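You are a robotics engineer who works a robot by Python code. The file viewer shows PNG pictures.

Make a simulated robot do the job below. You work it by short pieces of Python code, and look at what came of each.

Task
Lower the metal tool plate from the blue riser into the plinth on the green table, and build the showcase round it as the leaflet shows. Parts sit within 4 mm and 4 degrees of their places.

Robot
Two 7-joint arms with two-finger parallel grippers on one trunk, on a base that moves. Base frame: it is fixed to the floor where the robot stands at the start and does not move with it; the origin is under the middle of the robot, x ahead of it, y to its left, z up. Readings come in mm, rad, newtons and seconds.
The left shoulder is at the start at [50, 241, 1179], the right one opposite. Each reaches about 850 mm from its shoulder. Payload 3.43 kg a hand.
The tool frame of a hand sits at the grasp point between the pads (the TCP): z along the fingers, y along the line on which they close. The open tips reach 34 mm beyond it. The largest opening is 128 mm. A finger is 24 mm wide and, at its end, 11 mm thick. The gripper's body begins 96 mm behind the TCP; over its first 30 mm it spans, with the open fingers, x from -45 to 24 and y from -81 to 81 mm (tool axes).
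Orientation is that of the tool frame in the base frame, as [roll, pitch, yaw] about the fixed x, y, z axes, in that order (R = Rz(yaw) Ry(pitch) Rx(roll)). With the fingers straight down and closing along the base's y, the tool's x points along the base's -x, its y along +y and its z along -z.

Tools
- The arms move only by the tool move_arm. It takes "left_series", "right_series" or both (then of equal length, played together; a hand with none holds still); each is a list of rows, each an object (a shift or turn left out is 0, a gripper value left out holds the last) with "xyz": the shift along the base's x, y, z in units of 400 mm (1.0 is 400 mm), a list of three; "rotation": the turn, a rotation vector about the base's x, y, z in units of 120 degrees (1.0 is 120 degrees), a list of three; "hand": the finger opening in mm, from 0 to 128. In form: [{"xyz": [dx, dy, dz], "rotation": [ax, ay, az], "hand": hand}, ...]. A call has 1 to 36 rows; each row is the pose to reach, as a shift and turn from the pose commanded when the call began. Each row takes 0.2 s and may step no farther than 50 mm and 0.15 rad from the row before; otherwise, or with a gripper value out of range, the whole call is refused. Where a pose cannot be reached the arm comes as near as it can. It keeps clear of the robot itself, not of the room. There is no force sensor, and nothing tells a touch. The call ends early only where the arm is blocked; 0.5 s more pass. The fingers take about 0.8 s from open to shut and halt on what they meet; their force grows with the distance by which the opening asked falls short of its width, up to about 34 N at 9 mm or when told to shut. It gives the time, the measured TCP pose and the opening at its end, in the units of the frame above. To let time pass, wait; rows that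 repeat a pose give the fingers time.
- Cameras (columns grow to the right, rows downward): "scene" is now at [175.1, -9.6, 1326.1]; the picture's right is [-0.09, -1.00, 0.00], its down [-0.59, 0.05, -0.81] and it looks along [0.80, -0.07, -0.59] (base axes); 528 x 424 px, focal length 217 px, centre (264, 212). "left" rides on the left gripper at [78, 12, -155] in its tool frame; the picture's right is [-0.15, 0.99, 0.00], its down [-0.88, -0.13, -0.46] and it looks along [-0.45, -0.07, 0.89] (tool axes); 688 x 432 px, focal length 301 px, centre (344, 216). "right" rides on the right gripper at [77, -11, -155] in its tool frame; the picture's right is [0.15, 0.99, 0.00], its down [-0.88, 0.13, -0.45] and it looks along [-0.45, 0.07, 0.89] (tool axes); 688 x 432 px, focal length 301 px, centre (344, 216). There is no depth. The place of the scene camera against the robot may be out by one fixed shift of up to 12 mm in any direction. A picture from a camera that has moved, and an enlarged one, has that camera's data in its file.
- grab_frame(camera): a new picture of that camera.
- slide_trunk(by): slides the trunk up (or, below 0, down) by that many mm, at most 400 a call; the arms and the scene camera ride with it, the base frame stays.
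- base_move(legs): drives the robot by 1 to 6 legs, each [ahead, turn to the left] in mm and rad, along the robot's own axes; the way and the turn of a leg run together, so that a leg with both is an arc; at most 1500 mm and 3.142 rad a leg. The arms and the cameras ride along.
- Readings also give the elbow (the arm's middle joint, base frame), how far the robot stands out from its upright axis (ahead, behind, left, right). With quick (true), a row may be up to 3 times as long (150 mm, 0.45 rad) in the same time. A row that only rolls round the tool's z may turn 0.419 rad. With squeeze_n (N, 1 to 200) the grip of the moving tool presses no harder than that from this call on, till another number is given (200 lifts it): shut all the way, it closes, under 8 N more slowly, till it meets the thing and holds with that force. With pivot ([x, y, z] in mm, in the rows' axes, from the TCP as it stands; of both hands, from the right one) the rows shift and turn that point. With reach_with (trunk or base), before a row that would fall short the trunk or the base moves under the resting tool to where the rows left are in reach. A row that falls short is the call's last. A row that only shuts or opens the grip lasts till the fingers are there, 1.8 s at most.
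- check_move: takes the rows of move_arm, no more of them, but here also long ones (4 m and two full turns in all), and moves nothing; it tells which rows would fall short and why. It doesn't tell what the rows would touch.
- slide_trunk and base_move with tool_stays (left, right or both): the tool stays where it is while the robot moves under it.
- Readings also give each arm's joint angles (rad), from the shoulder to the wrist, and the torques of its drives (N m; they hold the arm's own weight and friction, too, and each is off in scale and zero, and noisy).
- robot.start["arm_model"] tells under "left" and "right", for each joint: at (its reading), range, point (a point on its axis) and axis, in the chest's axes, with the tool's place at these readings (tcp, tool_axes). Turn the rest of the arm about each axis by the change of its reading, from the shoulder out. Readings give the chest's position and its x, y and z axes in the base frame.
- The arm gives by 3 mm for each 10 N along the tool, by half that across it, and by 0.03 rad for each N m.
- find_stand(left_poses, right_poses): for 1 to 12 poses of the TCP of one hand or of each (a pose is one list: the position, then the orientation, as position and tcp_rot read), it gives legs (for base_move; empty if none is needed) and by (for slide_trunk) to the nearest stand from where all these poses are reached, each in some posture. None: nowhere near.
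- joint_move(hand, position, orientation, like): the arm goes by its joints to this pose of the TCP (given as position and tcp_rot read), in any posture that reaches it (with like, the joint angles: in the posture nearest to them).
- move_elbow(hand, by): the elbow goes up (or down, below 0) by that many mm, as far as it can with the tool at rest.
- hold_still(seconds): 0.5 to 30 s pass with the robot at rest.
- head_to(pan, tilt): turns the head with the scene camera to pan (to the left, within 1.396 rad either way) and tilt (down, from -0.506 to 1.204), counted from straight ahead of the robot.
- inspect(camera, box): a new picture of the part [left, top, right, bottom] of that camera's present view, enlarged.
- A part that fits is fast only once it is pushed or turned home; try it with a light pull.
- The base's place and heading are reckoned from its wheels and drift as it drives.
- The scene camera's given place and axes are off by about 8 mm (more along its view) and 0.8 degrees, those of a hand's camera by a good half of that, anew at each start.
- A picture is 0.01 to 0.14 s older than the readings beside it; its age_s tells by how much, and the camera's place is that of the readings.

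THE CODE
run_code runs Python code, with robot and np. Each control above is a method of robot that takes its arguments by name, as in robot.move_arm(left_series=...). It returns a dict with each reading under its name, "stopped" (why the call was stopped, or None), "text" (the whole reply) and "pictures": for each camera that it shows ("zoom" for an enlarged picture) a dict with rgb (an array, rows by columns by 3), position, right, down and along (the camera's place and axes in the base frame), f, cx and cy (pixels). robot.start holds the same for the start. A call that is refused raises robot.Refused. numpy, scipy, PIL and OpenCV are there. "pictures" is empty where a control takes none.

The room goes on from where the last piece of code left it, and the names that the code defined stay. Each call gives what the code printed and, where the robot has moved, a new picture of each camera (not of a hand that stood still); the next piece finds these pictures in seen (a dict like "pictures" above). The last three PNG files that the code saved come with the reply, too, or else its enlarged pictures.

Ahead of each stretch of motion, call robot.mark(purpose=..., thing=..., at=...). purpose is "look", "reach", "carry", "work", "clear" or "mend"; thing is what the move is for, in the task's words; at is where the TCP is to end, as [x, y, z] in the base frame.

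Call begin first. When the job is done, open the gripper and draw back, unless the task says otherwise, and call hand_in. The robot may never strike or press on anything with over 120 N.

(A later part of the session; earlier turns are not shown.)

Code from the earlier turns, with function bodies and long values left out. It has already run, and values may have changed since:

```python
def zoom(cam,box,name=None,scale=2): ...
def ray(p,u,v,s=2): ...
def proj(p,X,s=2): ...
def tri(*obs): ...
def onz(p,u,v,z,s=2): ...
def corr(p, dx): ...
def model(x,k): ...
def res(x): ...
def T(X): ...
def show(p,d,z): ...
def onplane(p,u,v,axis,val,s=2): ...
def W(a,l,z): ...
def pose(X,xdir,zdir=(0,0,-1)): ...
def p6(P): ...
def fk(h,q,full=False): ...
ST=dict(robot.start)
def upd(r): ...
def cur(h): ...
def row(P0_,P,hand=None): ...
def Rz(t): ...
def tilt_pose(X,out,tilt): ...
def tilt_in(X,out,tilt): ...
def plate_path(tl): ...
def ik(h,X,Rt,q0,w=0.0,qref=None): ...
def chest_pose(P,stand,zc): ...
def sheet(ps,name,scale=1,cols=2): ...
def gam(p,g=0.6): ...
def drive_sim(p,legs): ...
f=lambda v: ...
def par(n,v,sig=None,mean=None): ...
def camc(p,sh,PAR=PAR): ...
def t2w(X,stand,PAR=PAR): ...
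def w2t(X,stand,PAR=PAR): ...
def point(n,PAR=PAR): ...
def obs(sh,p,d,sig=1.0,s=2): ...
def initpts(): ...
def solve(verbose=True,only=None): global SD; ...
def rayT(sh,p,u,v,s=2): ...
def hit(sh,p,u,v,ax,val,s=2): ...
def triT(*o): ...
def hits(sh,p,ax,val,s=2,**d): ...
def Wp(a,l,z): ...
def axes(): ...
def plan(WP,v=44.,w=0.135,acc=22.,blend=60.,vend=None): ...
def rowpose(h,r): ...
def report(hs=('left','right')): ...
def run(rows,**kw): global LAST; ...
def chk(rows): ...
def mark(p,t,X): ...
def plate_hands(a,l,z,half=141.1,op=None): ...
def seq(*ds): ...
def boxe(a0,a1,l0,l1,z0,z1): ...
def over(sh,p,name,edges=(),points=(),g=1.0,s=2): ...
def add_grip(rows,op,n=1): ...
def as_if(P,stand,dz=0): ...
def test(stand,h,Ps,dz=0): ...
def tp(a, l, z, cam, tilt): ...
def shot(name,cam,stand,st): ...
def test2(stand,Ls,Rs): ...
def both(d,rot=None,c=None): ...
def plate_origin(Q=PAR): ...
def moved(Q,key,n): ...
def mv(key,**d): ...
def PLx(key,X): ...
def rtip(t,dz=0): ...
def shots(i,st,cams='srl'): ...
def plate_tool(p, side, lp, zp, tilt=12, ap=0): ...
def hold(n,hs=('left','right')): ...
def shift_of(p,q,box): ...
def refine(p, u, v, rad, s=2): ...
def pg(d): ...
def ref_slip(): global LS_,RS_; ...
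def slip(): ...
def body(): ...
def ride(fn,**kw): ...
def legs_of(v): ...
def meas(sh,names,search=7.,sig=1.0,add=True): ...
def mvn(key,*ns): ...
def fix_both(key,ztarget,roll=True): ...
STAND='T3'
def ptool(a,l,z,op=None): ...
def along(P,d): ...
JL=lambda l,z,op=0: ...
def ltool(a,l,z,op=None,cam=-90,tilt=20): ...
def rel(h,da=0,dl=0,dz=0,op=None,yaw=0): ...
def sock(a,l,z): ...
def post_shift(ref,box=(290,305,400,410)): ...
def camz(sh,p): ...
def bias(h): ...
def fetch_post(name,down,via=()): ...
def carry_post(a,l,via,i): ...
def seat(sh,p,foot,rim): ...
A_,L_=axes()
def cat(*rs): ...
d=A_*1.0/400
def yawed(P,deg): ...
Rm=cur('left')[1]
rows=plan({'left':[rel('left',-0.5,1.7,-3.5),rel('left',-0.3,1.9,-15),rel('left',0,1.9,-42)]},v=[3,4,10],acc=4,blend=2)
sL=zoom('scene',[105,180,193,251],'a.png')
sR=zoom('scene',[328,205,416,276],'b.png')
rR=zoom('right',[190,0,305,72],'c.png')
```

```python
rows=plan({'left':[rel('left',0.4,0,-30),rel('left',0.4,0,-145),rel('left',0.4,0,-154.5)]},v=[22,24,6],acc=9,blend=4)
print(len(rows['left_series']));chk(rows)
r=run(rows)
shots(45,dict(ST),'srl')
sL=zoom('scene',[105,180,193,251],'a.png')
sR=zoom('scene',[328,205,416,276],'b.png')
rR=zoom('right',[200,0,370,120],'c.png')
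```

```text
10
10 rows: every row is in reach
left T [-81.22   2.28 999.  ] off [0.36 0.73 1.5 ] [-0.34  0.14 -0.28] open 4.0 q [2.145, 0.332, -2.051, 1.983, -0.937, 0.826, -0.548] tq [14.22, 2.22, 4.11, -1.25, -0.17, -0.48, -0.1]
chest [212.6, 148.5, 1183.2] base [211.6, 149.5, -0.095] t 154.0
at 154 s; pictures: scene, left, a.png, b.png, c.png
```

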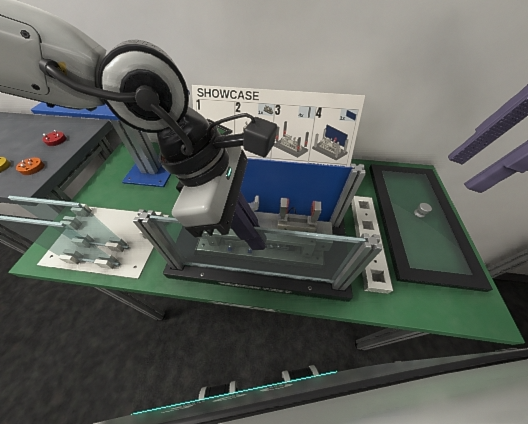

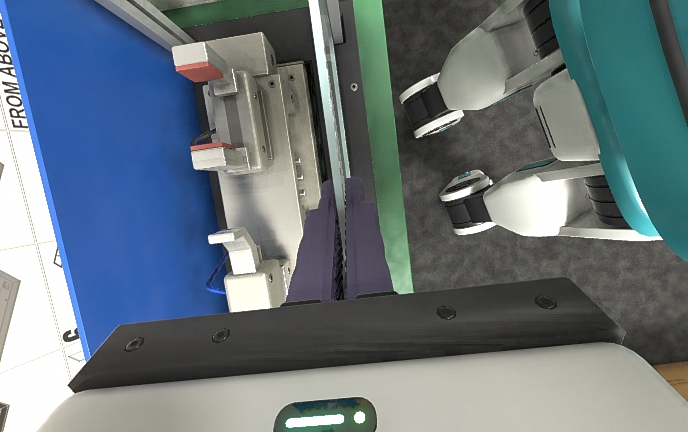

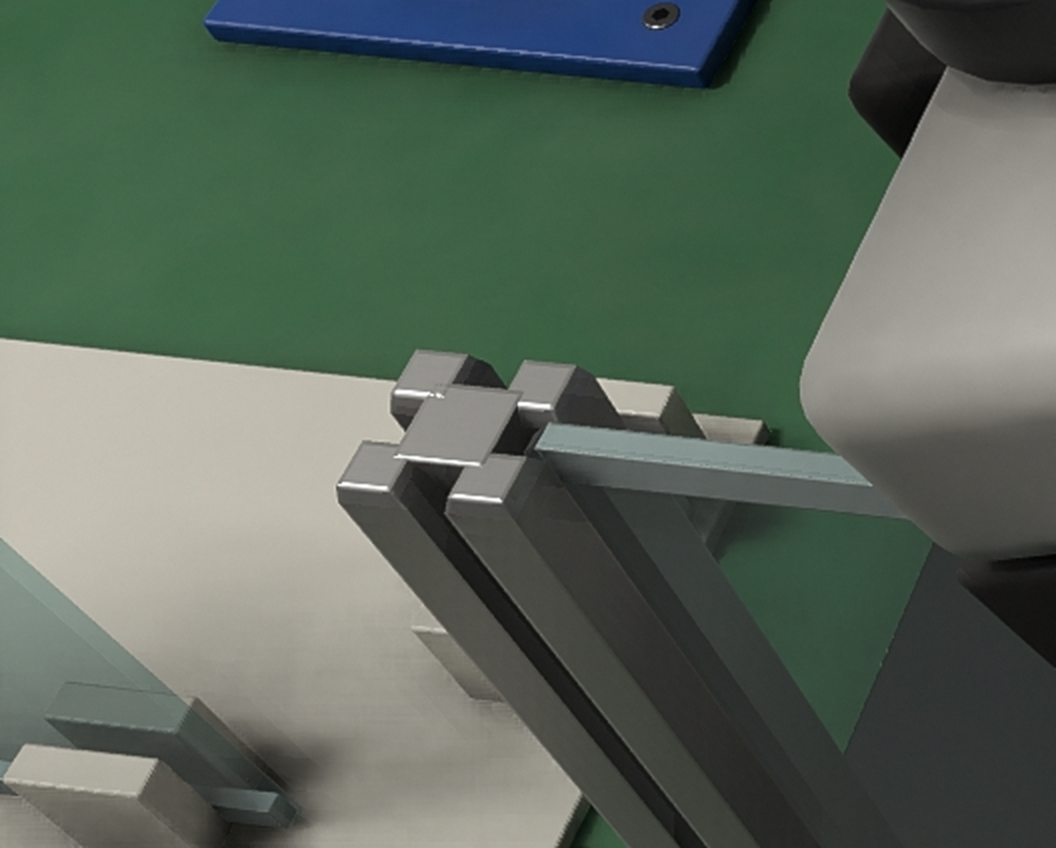

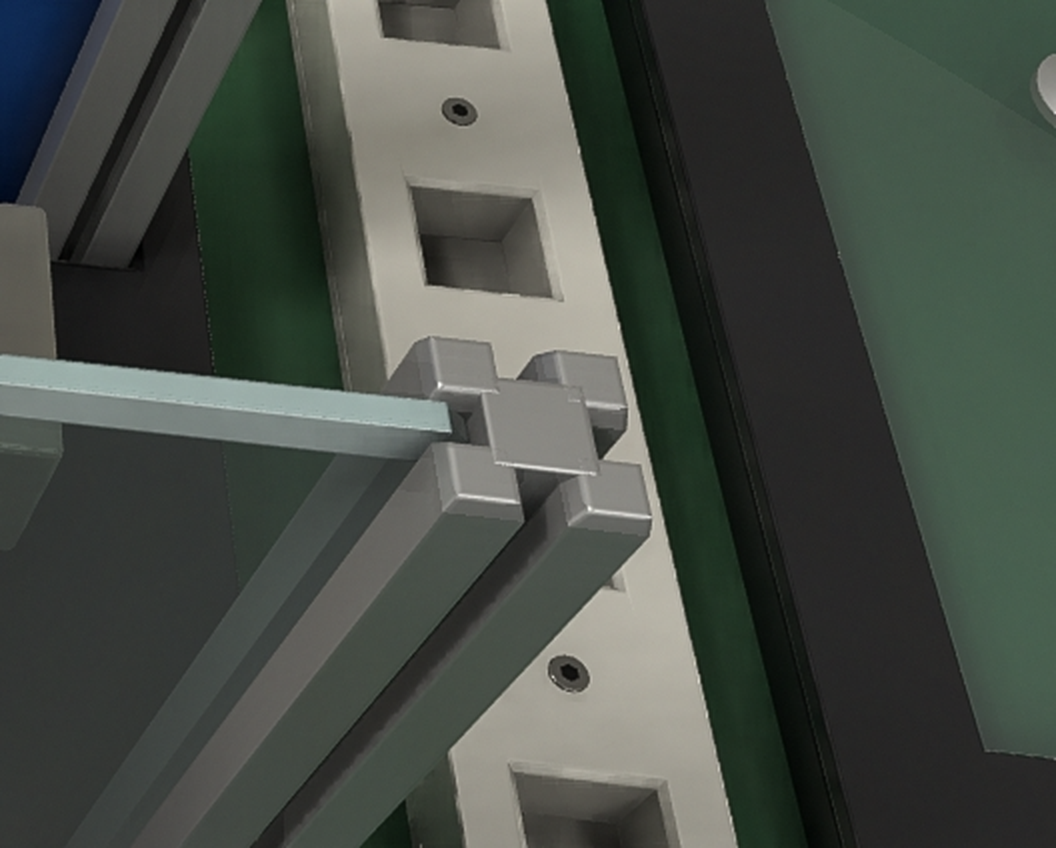

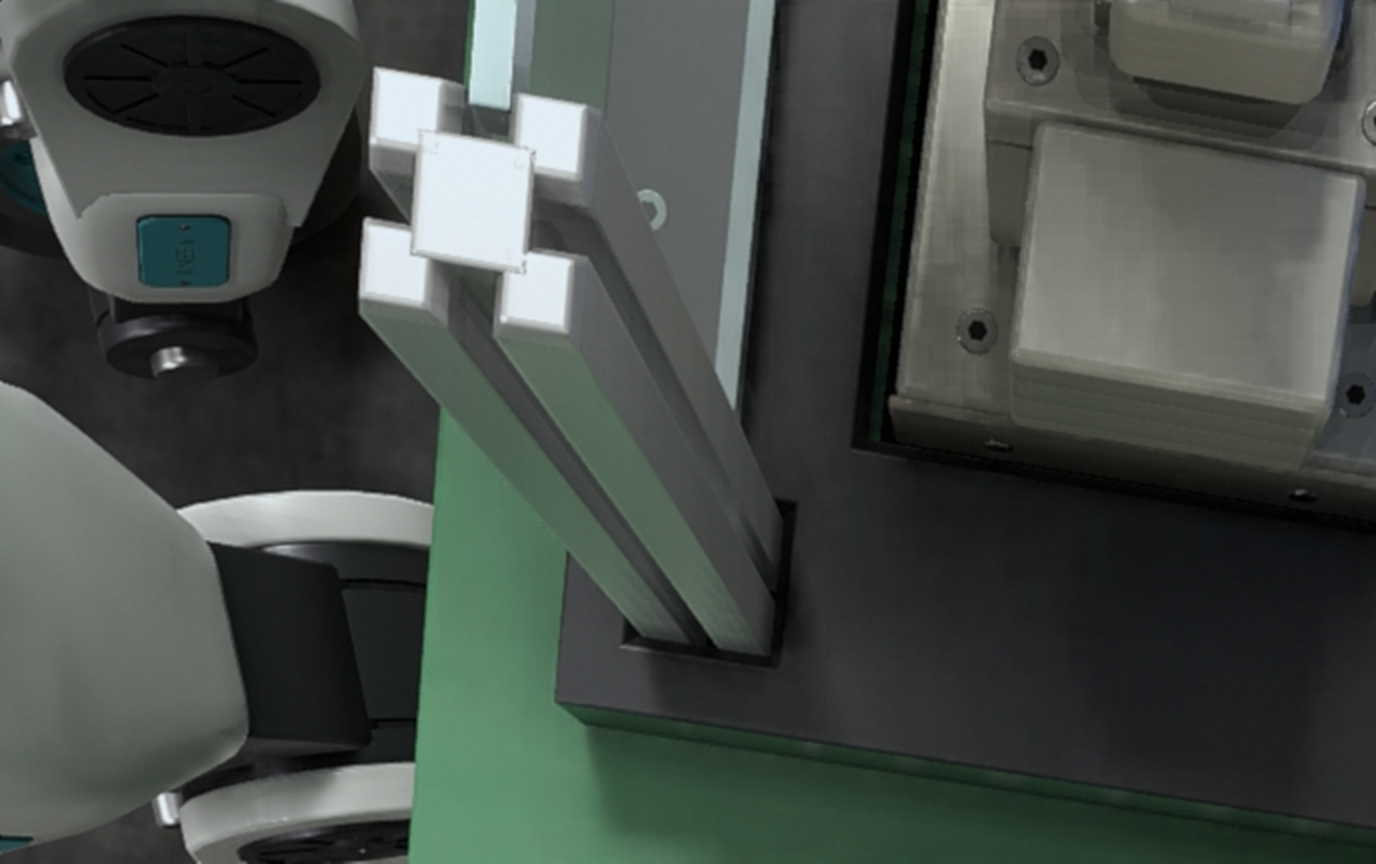

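```python
mark('clear','long clear front pane',Wp(-82,10,1075))
run({'left_series':[{'hand':26.}]})
mark('reach','short side pane',Wp(-50,406,976))
rows=plan({'left':[ltool(-82,8,1092,26),ltool(-53,400,1092,26),ltool(-53,406.5,1020,26),ltool(-49.3,406.5,977,26)]},v=[36,46,36,20],acc=18,blend=[30,45,20])
print(len(rows['left_series']));chk(rows)
r=run(rows)
shots(46,dict(ST),'srl')
p_l=zoom('left',[0,0,688,432],'a.png')
p_s=zoom('scene',[0,140,176,281],'b.png')
```

```text
left T [-81.37   2.11 995.9 ] off [ 0.21  0.57 -1.6 ] [-0.45  0.14 -0.45] open 25.9 q [2.142, 0.33, -2.054, 1.984, -0.942, 0.82, -0.548] tq [16.54, 0.99, 4.46, -1.28, 0.03, -0.3, 0.08]
chest [212.7, 148.3, 1183.0] base [211.7, 149.5, -0.095] t 154.9
16
16 rows: every row is in reach
left T [-49.93 406.34 976.  ] off [-0.63 -0.16 -1.  ] [ 0.    0.03 -0.4 ] open 25.9 q [1.972, 1.014, -2.135, 1.372, -0.967, 1.419, -1.644] tq [17.56, -3.34, 5.06, -0.59, 0.21, 0.03, 0.12]
chest [212.7, 147.5, 1183.3] base [211.6, 149.5, -0.095] t 158.6
at 159 s; pictures: scene, left, a.png, b.png
```

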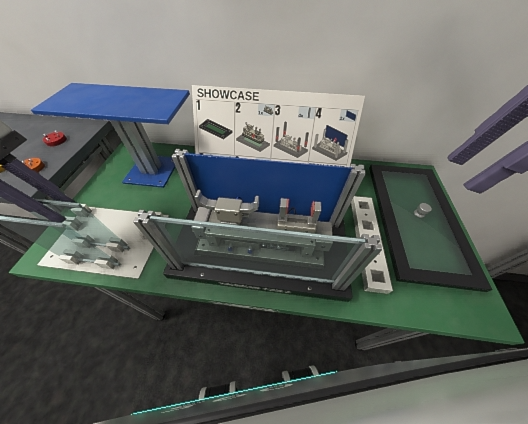

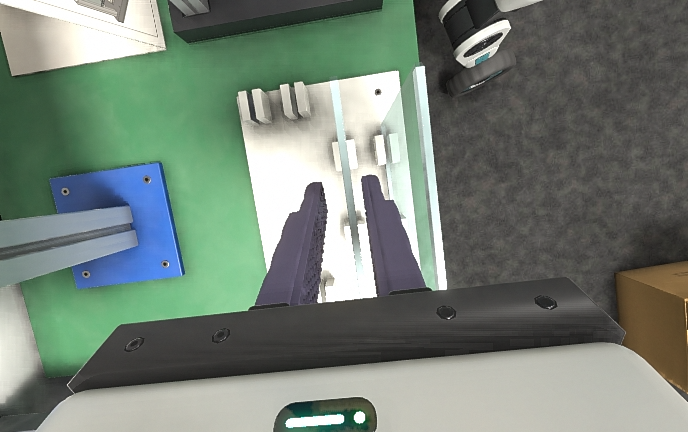

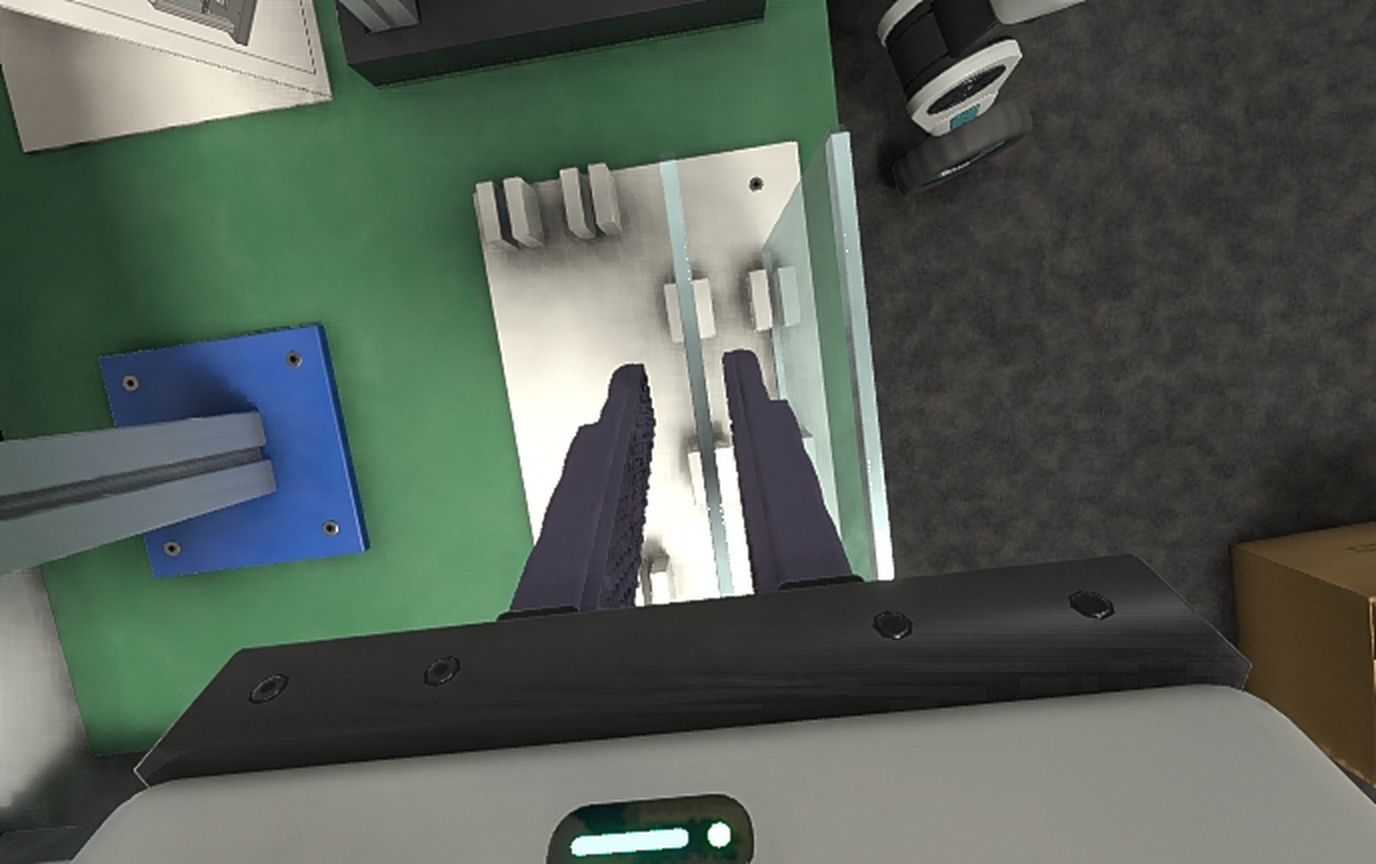

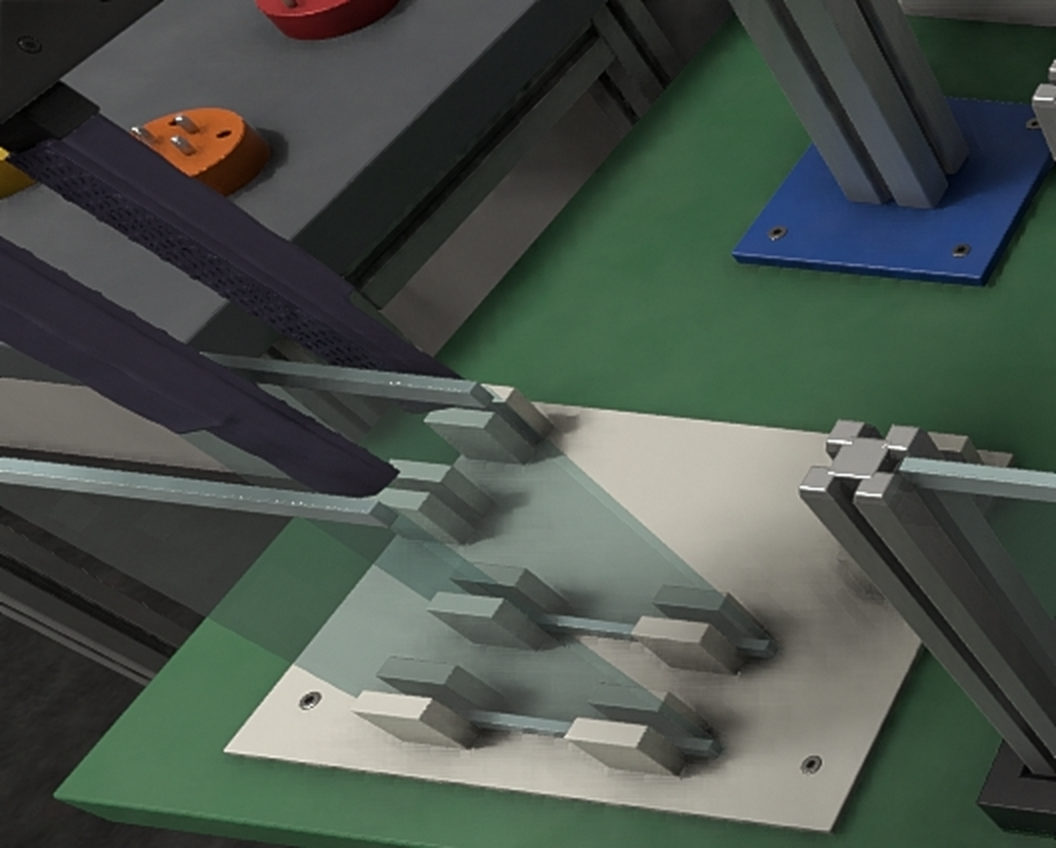

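```python
r=run({'left_series':[{'hand':0.},{'hand':0.},{'hand':0.}]})
TCPpick=w2t(cur('left')[0],STAND)
assert 2.5<ST['left_gripper_width']<6.5
off=TCPpick[1]-404.8
mark('carry','left side pane',Wp(-off,182,1001))
rows=plan({'left':[ltool(-49.3,406.5,1035),ltool(-40,365,1200),ltool(-15,250,1208,None,-30),ltool(-off,181,1197,None,0.3)]},v=[24,40,40,28],acc=14,blend=[25,45,40])
print(len(rows['left_series']));chk(rows)
r=run(rows)
Rm=cur('left')[1]; print('closing axis in table', Rm[:,1]@A_, Rm[:,1]@L_, Rm[2,1])
shots(47,dict(ST),'srl')
sF=zoom('scene',[105,180,193,251],'a.png')
sB=zoom('scene',[140,115,228,186],'b.png')
```

```text
left T [-50.02 406.3  976.1 ] off [-0.72 -0.2  -0.9 ] [ 0.    0.03 -0.4 ] open 3.6 q [1.972, 1.014, -2.135, 1.374, -0.967, 1.417, -1.642] tq [17.05, -4.13, 5.04, -0.9, 0.26, -0.01, 0.01]
chest [212.7, 147.6, 1183.3] base [211.6, 149.5, -0.095] t 159.7
23
23 rows: every row is in reach
left T [  -1.01  182.31 1196.  ] off [ 0.49  1.31 -1.  ] [-0.03 -0.11 -0.29] open 3.6 q [2.583, 0.538, -2.114, 1.738, -0.965, 1.271, 0.696] tq [14.32, -1.55, 4.27, -3.38, -0.49, -0.36, -0.05]
chest [213.4, 147.2, 1182.2] base [211.6, 149.5, -0.095] t 164.8
closing axis in table 4.506993434564625e-05 -0.9999998441275952 0.000556519079900411
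at 165 s; pictures: scene, left, a.png, b.png
```

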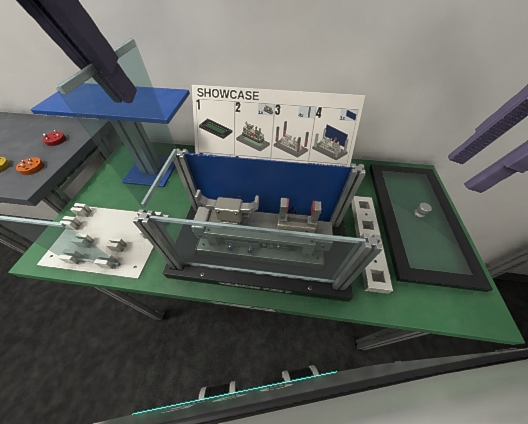

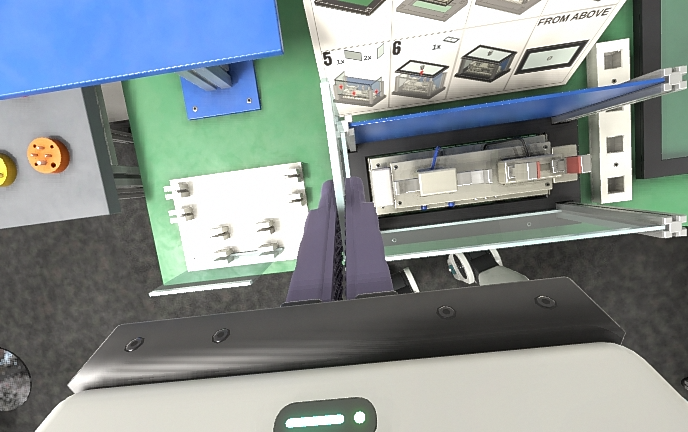

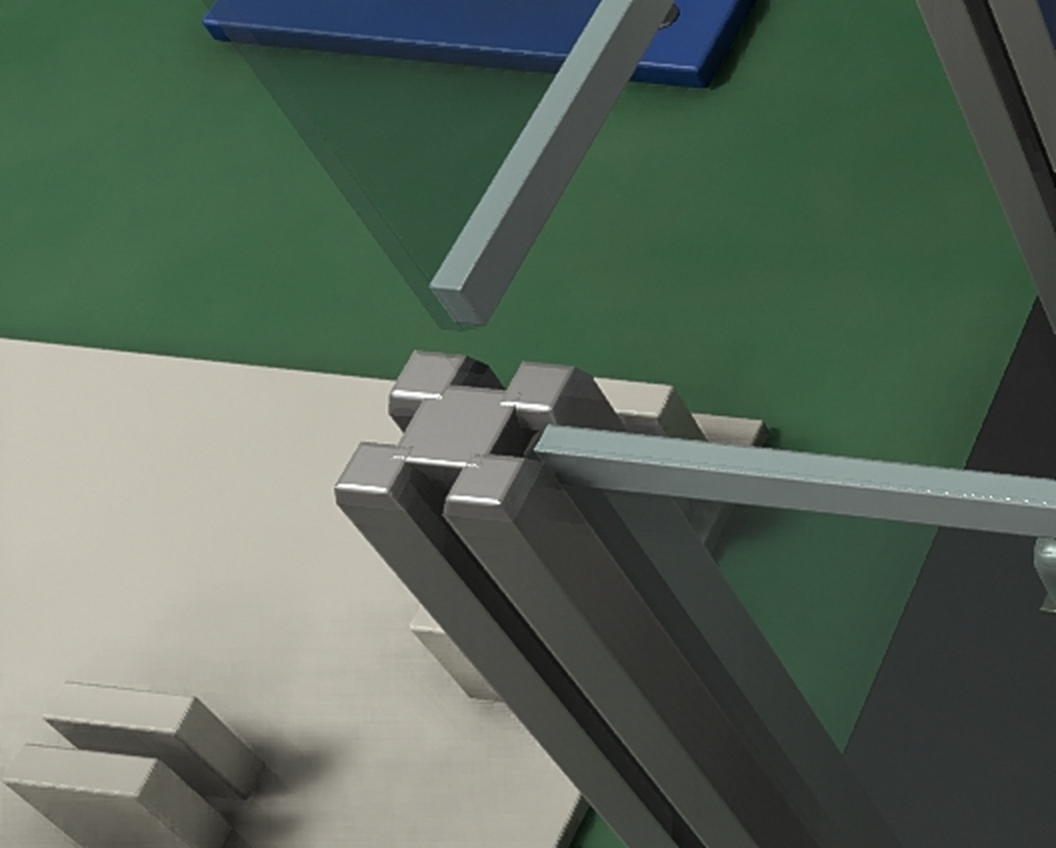

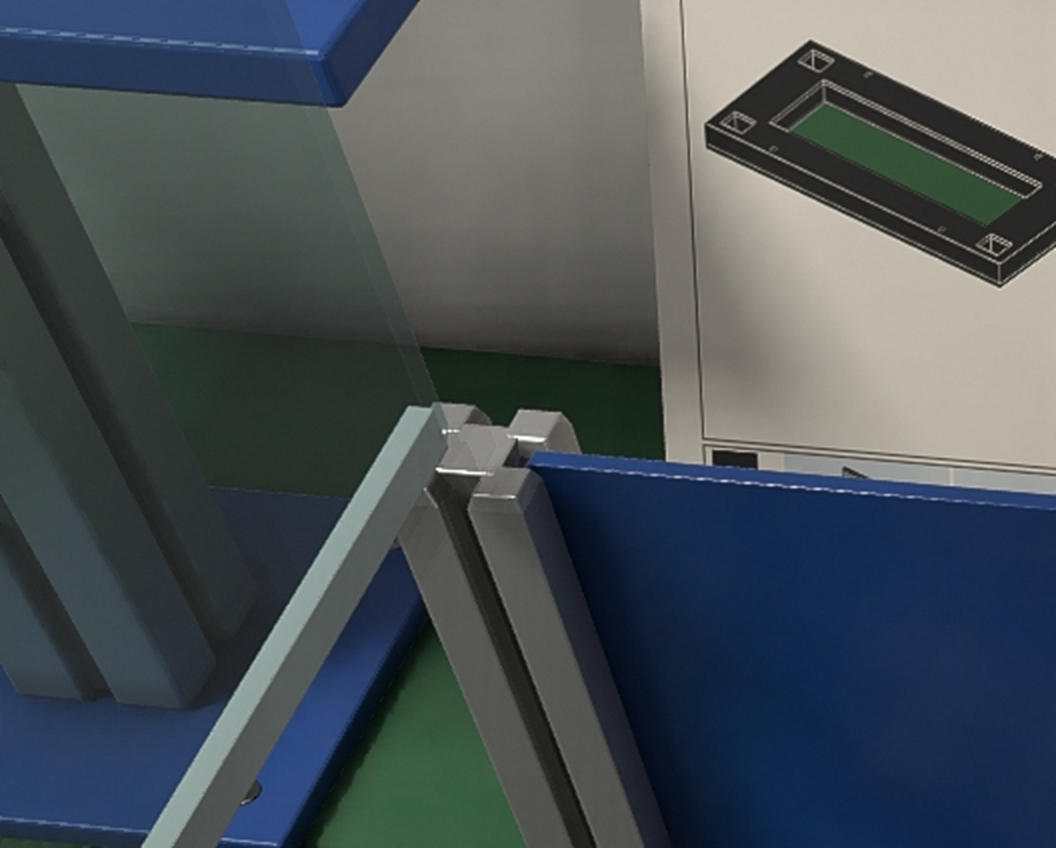

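```python
t=meas('s47',['sFL','sFR'])+meas('l47',['sFL','sFR','hF','hB','kL','kR'])
solve(False)
for z in (1024,1025.5):
    hits('s47',sF,'z',z+7.4,tl=(430,288),tr=(462,290))
    hits('s47',sF,'z',z,br=(485,324))
    hits('s47',sB,'z',z+7.4,tl=(408,406),tr=(431,407))
    hits('s47',sB,'z',z,br=(447,447))
hits('s47',sF,'z',1017,cFL=(393,456),cFR=(479,464),cBR=(520,393),cBL=(441,386))
hits('s47',sB,'z',1017,cFR=(503,474),cBR=(519,429))
l1=zoom('left',[285,70,400,142],'c.png')
l2=zoom('left',[285,225,400,297],'b.png')
```

```text
s47 sFL shift mm [-0.44  0.46] score 1.03 
s47 sFR shift mm [-0.43  0.58] score 1.04 
l47 sFL shift mm [-1.76  0.21] score 0.27 
l47 sFR shift mm [-2.09  0.02] score 0.20 REJECTED
l47 hF shift mm [-2.18 -0.42] score 0.99 
l47 hB shift mm [-1.99 -0.35] score 1.11 
l47 kL shift mm [-1.42  0.11] score 0.98 
l47 kR shift mm [ 3.58 -5.24] score 0.00 REJECTED
   tl [ -69.85  185.13 1031.4 ]
   tr [ -69.62  180.7  1031.4 ]
   br [ -69.61  180.81 1024.  ]
   tl [  74.27  185.87 1031.4 ]
   tr [  74.52  181.94 1031.4 ]
   br [  73.59  181.22 1024.  ]
   tl [ -70.92  183.89 1032.9 ]
   tr [ -70.7   179.49 1032.9 ]
   br [ -70.66  179.63 1025.5 ]
   tl [  72.4   184.63 1032.9 ]
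   tr [  72.65  180.72 1032.9 ]
   br [  71.78  180.03 1025.5 ]
   cFL [ -87.97  188.3  1017.  ]
   cFR [ -87.73  176.18 1017.  ]
   cBR [ -75.62  176.05 1017.  ]
   cBL [ -75.88  187.38 1017.  ]
   cFR [  76.24  174.46 1017.  ]
   cBR [  88.54  176.06 1017.  ]
at 165 s; pictures: c.png, b.png
```

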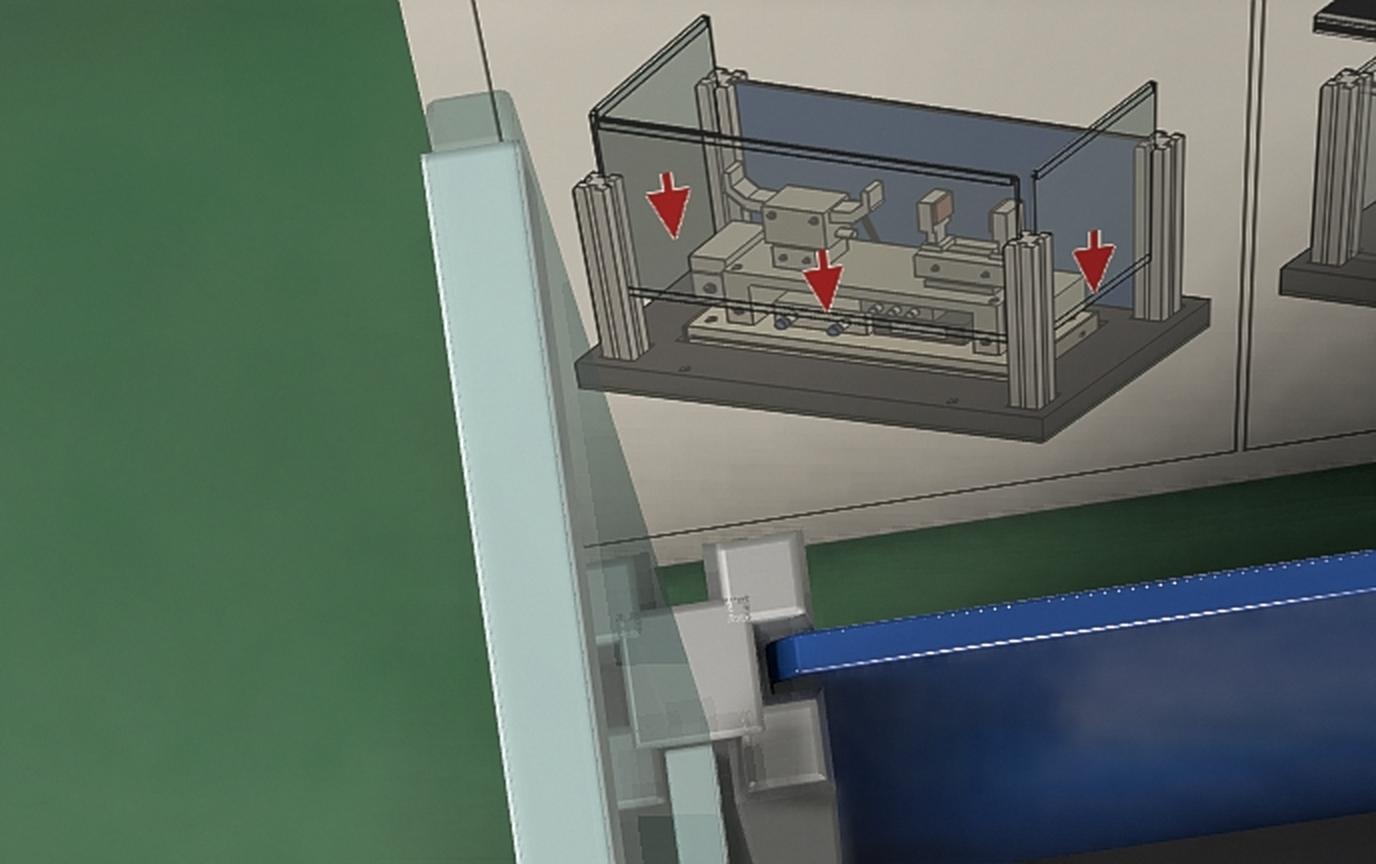

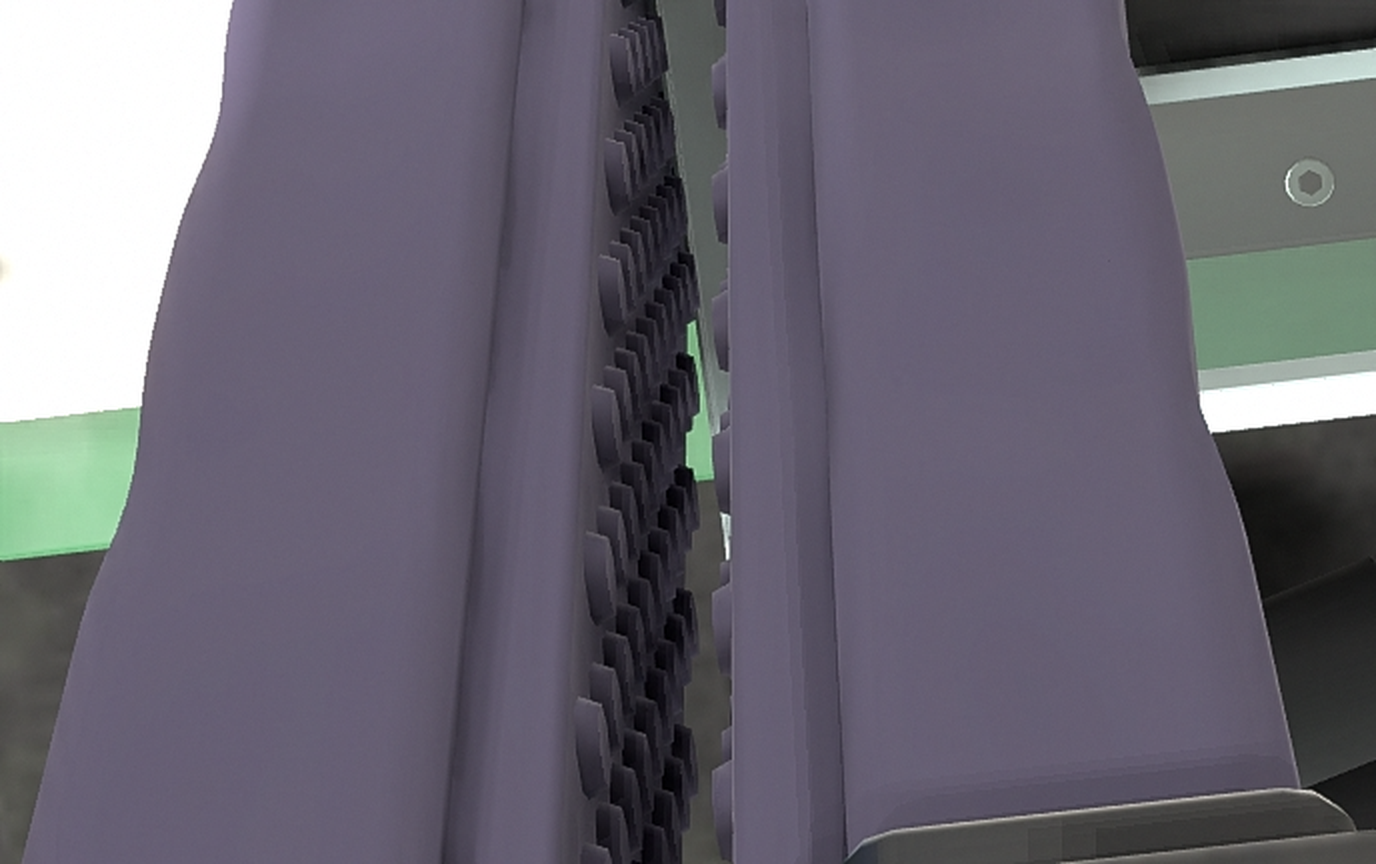

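```python
print('strip tl',triT(('l47',l1,666,750),('s47',sB,408,406)))
print('strip tr',triT(('l47',l1,708,744),('s47',sB,431,407)))
print('core FR',triT(('l47',l1,764,731),('s47',sB,503,474)))
print('core BR',triT(('l47',l1,748,596),('s47',sB,519,429)))
hits('l47',l1,'z',1017,FL=(638,746),FR=(764,731),BR=(748,596))
hits('l47',l1,'z',1032,tl=(666,750),tr=(708,744))
hits('l47',l1,'z',1210,tl=(422,156),tr=(522,142))
```

```text
strip tl (array([  72.7 ,  184.81, 1032.67]), array([0.01, 0.01]))
strip tr (array([  72.71,  180.82, 1032.82]), array([0.05, 0.05]))
core FR (array([  76.04,  175.17, 1016.76]), array([0.71, 0.71]))
core BR (array([  88.25,  175.74, 1017.31]), array([0.12, 0.12]))
   FL [  75.87  188.06 1017.  ]
   FR [  75.59  175.75 1017.  ]
   BR [  88.38  175.64 1017.  ]
   tl [  72.81  184.83 1032.  ]
   tr [  72.81  180.89 1032.  ]
   tl [  72.16  185.3  1210.  ]
   tr [  72.1   180.84 1210.  ]
at 165 s; pictures: none, as the robot has not moved
```

```python
rows=plan({'left':[rel('left',-0.4,0,-5,None,-.15),rel('left',-0.2,0.1,-16,None,-.15),rel('left',0,0.2,-44,None,-.15)]},v=[4,4,10],acc=4,blend=2)
print(len(rows['left_series']))
r=run(rows)
sF=zoom('scene',[105,180,193,251],'a.png')
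sB=zoom('scene',[140,115,228,186],'b.png')
l1=zoom('left',[285,70,400,142],'c.png')
```

```text
8
left T [  -1.63  180.84 1151.5 ] off [-0.21 -0.36 -1.5 ] [-0.09  0.   -0.22] open 3.6 q [2.536, 0.555, -2.15, 1.84, -1.044, 1.171, 0.761] tq [15.68, -0.81, 4.49, -3.2, -0.43, -0.22, -0.04]
chest [213.4, 147.1, 1182.2] base [211.6, 149.5, -0.095] t 166.8
at 167 s; pictures: scene, left, a.png, b.png, c.png
```

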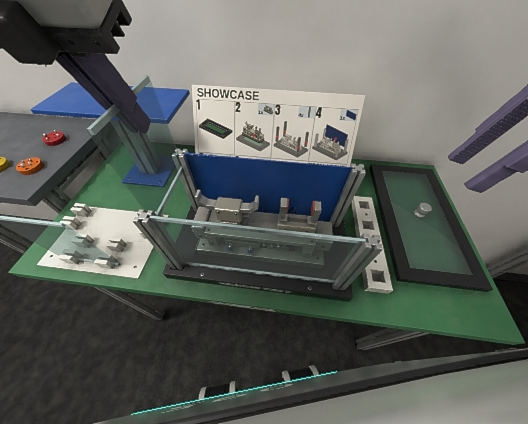

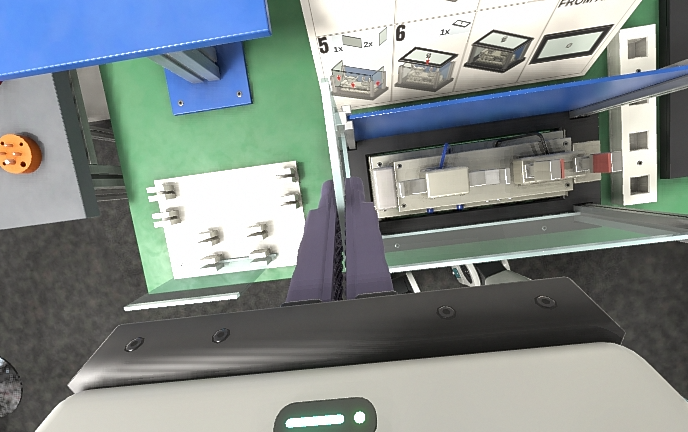

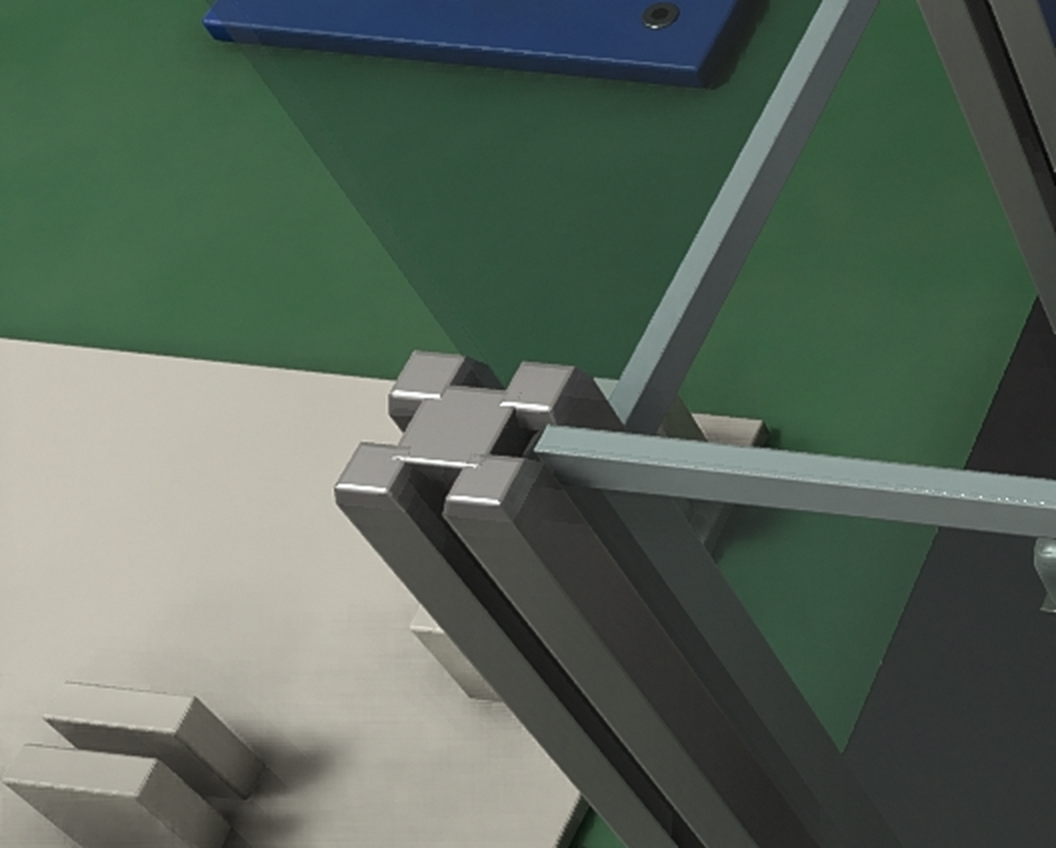

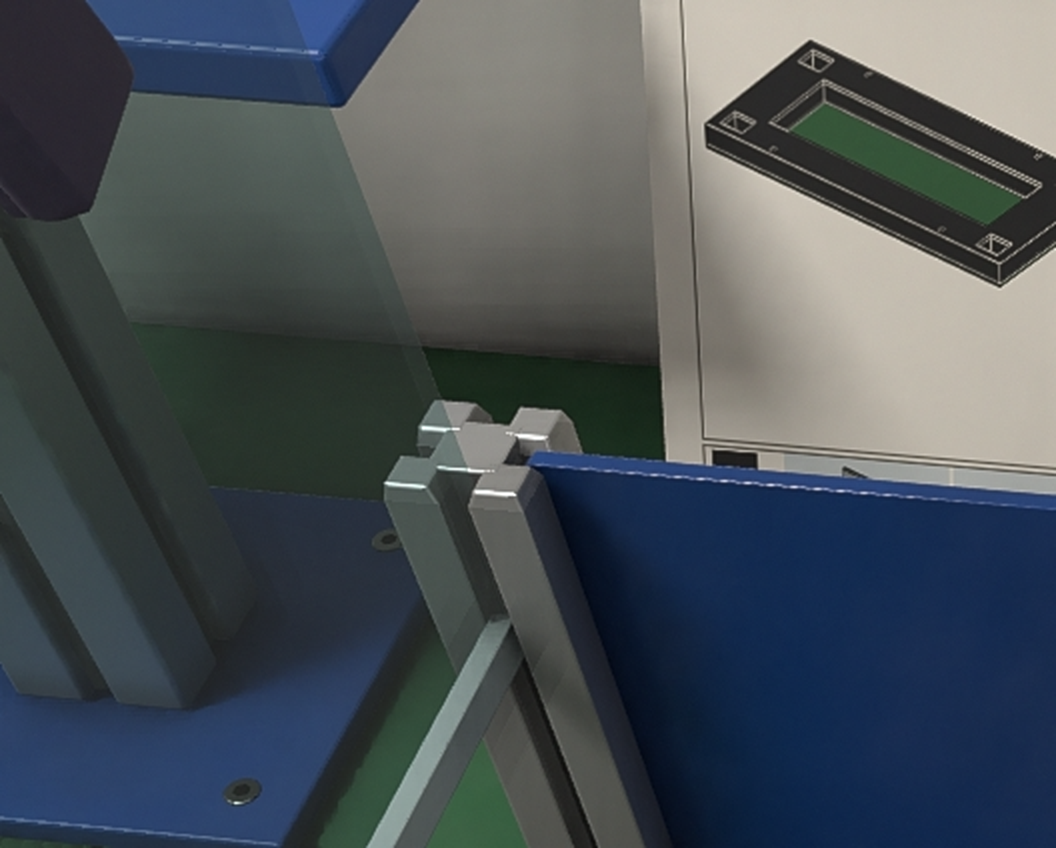

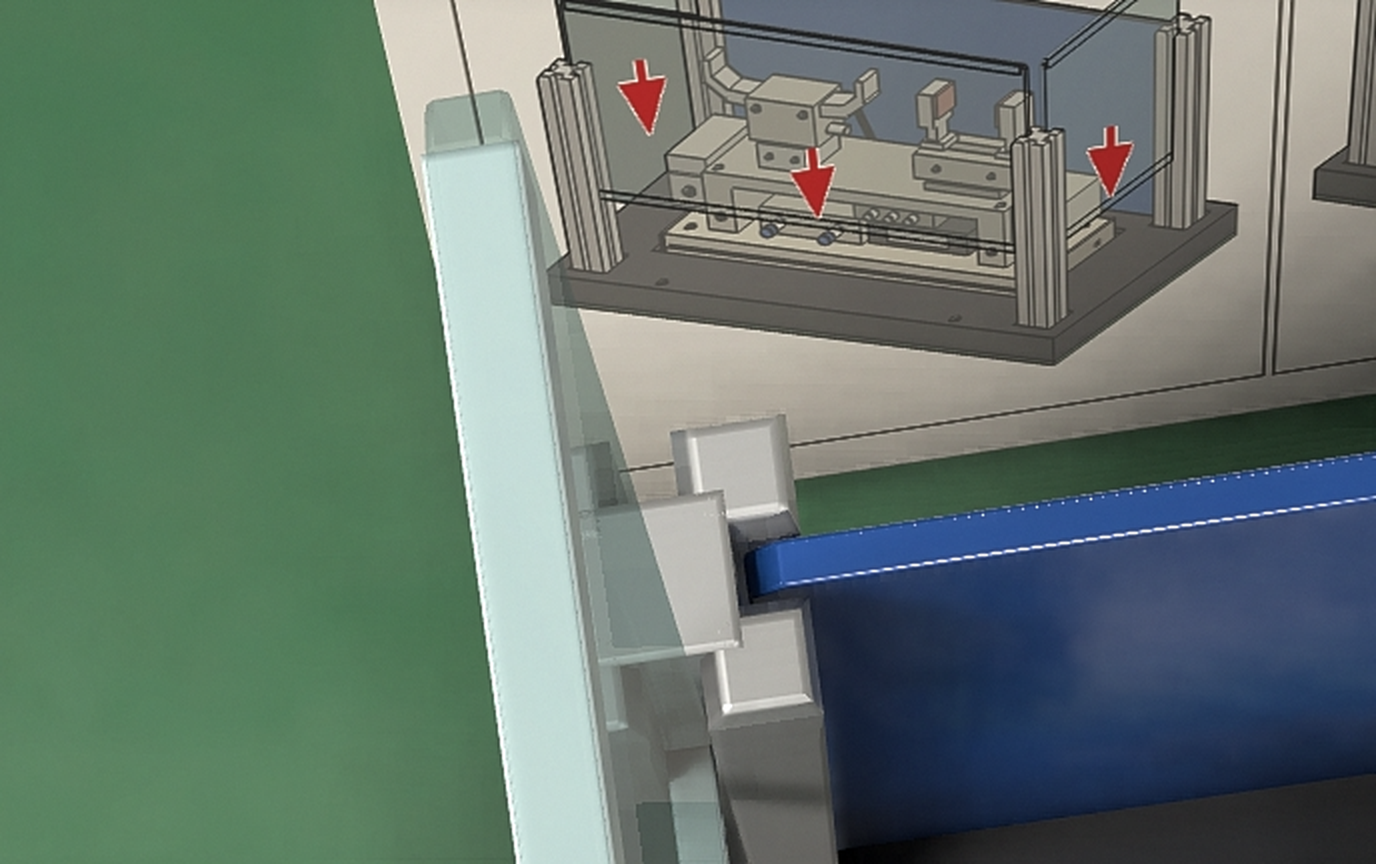

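```python
rows=plan({'left':[rel('left',0,0.7,-30),rel('left',0,0.7,-144),rel('left',0,0.7,-153)]},v=[22,24,6],acc=9,blend=4)
print(len(rows['left_series']));chk(rows)
r=run(rows)
shots(48,dict(ST),'srl')
sF=zoom('scene',[100,130,230,280],'a.png')
l1=zoom('left',[240,0,470,144],'c.png')
```

```text
9
9 rows: every row is in reach
left T [  -1.39  182.12 1002.  ] off [0.03 0.22 2.  ] [-0.09  0.   -0.22] open 3.6 q [2.21, 0.597, -2.185, 2.03, -1.501, 0.976, 1.058] tq [13.98, -0.89, 3.8, -1.34, -0.41, -0.18, -0.09]
chest [213.0, 147.1, 1182.6] base [211.6, 149.5, -0.095] t 168.9
at 169 s; pictures: scene, left, a.png, c.png
```

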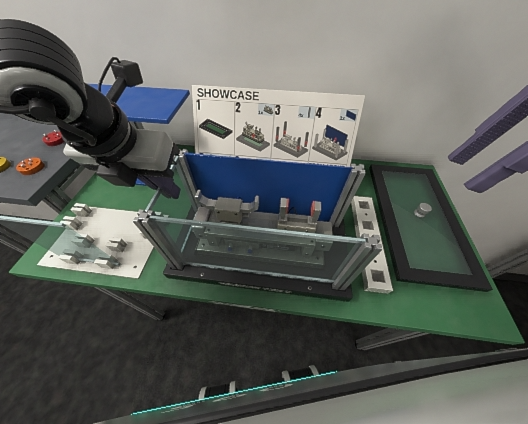

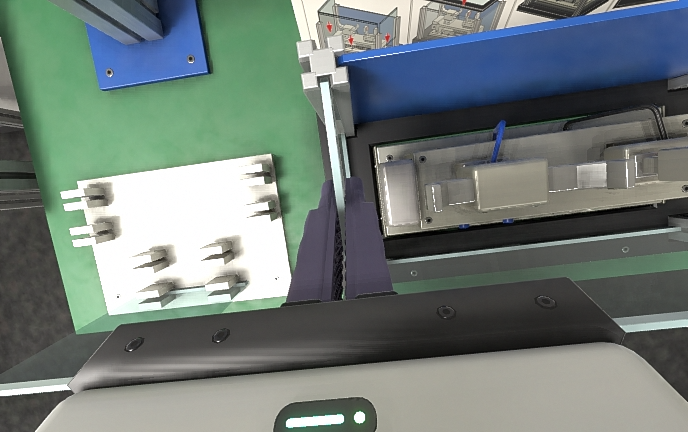

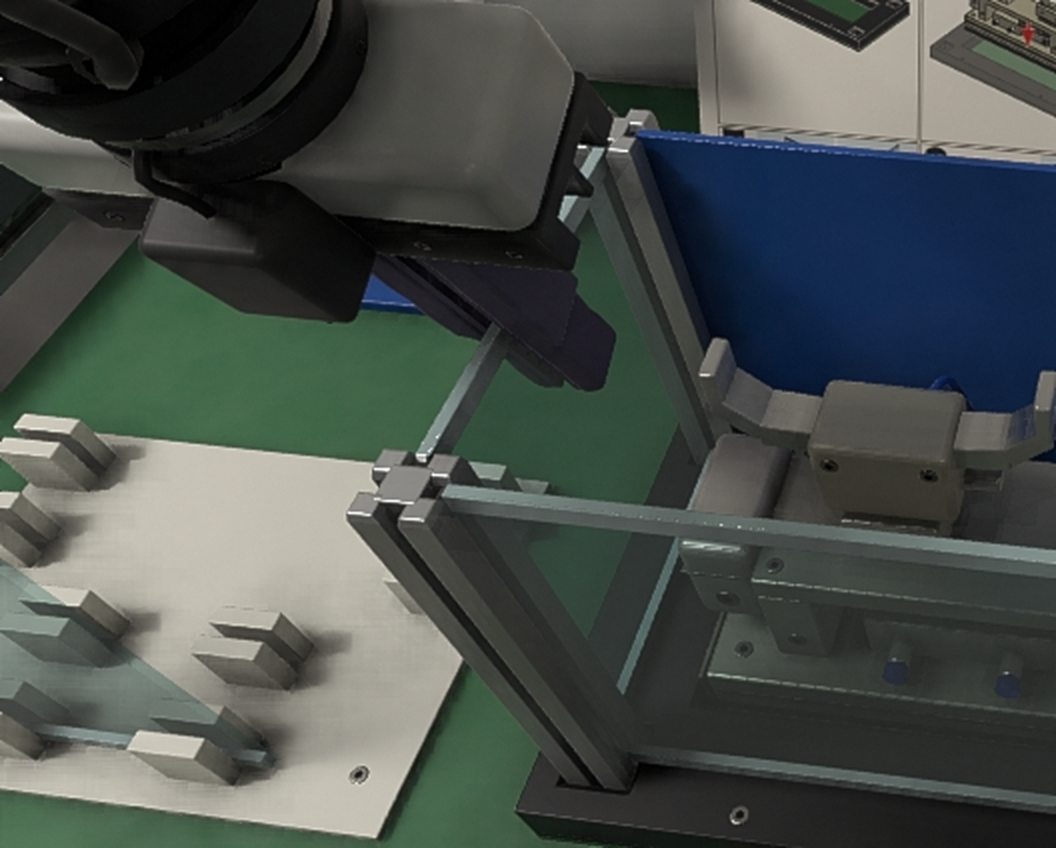

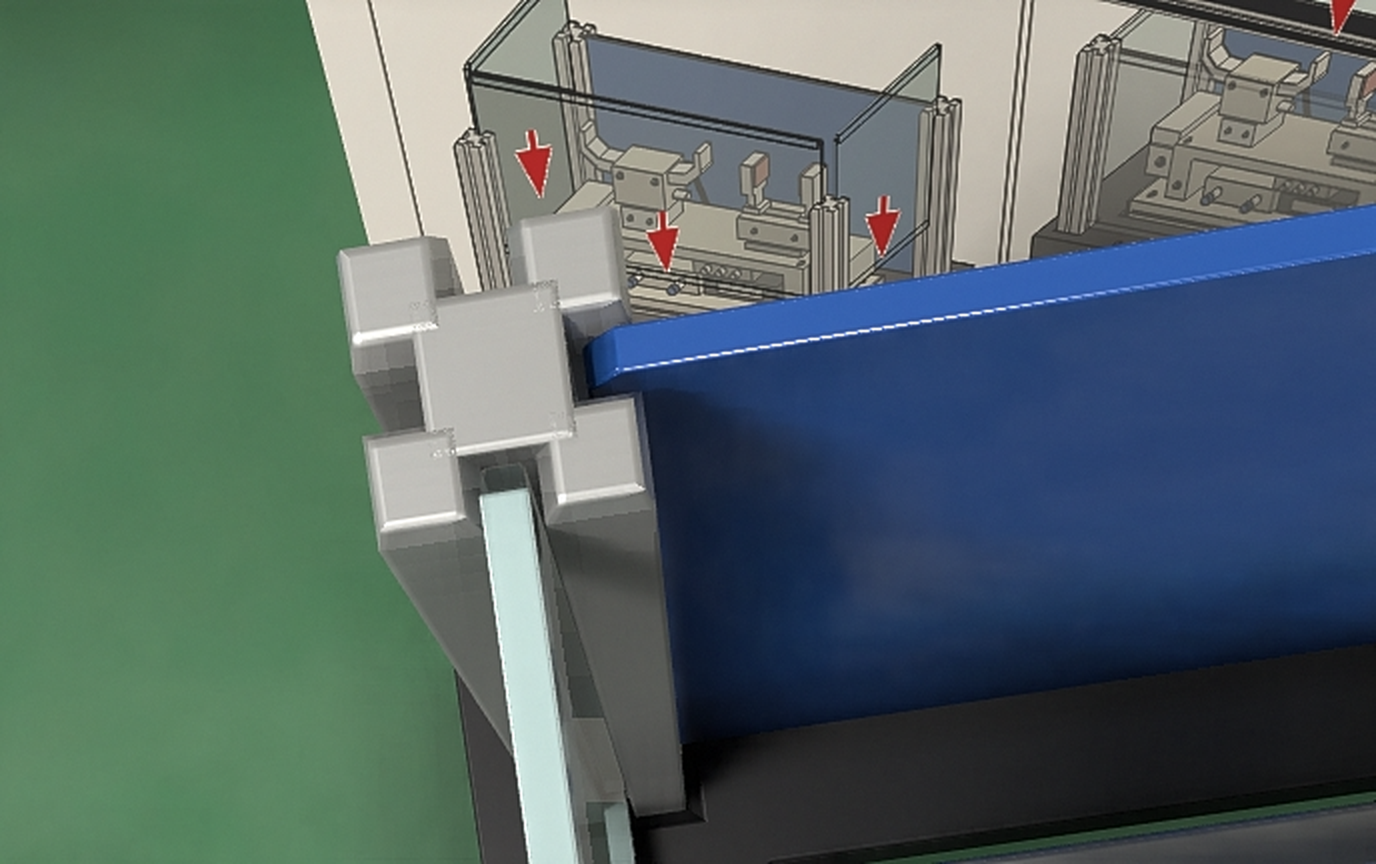

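```python
mark('clear','left side pane',Wp(-8,182,1075))
run({'left_series':[{'hand':26.}]})
mark('reach','last short side pane',Wp(-95,406,976))
rows=plan({'left':[ltool(-10,182.5,1088,26,0),ltool(-98,400,1085,26),ltool(-98,406.5,1020,26),ltool(-94.3,406.5,977,26)]},v=[36,46,36,20],acc=18,blend=[22,35,20])
print(len(rows['left_series']));chk(rows)
r=run(rows)
shots(49,dict(ST),'srl')
p_l=zoom('left',[0,0,688,432],'a.png')
print(ST['stands out'],ST['left_elbow'],ST['right_elbow'])
```

```text
left T [ -1.47 181.77 999.  ] off [-0.05 -0.13 -1.  ] [-0.03  0.   -0.2 ] open 25.5 q [2.208, 0.597, -2.187, 2.032, -1.506, 0.972, 1.063] tq [16.99, -1.15, 4.64, -1.48, -0.44, -0.19, 0.08]
chest [213.2, 147.1, 1182.5] base [211.7, 149.5, -0.095] t 169.6
19
19 rows: every row is in reach
left T [-95.29 407.03 976.9 ] off [-0.99  0.53 -0.1 ] [-0.23  0.25 -0.25] open 25.5 q [1.976, 1.182, -2.063, 1.546, -1.061, 1.461, -1.581] tq [15.13, -3.82, 5.5, -0.46, 0.25, -0.03, 0.09]
chest [213.3, 147.1, 1182.6] base [211.6, 149.5, -0.095] t 173.9
[526.0, 280.0, 584.0, 609.0] [439.2, 650.5, 1224.9] [248.1, -403.5, 1216.7]
at 174 s; pictures: scene, left, a.png
```

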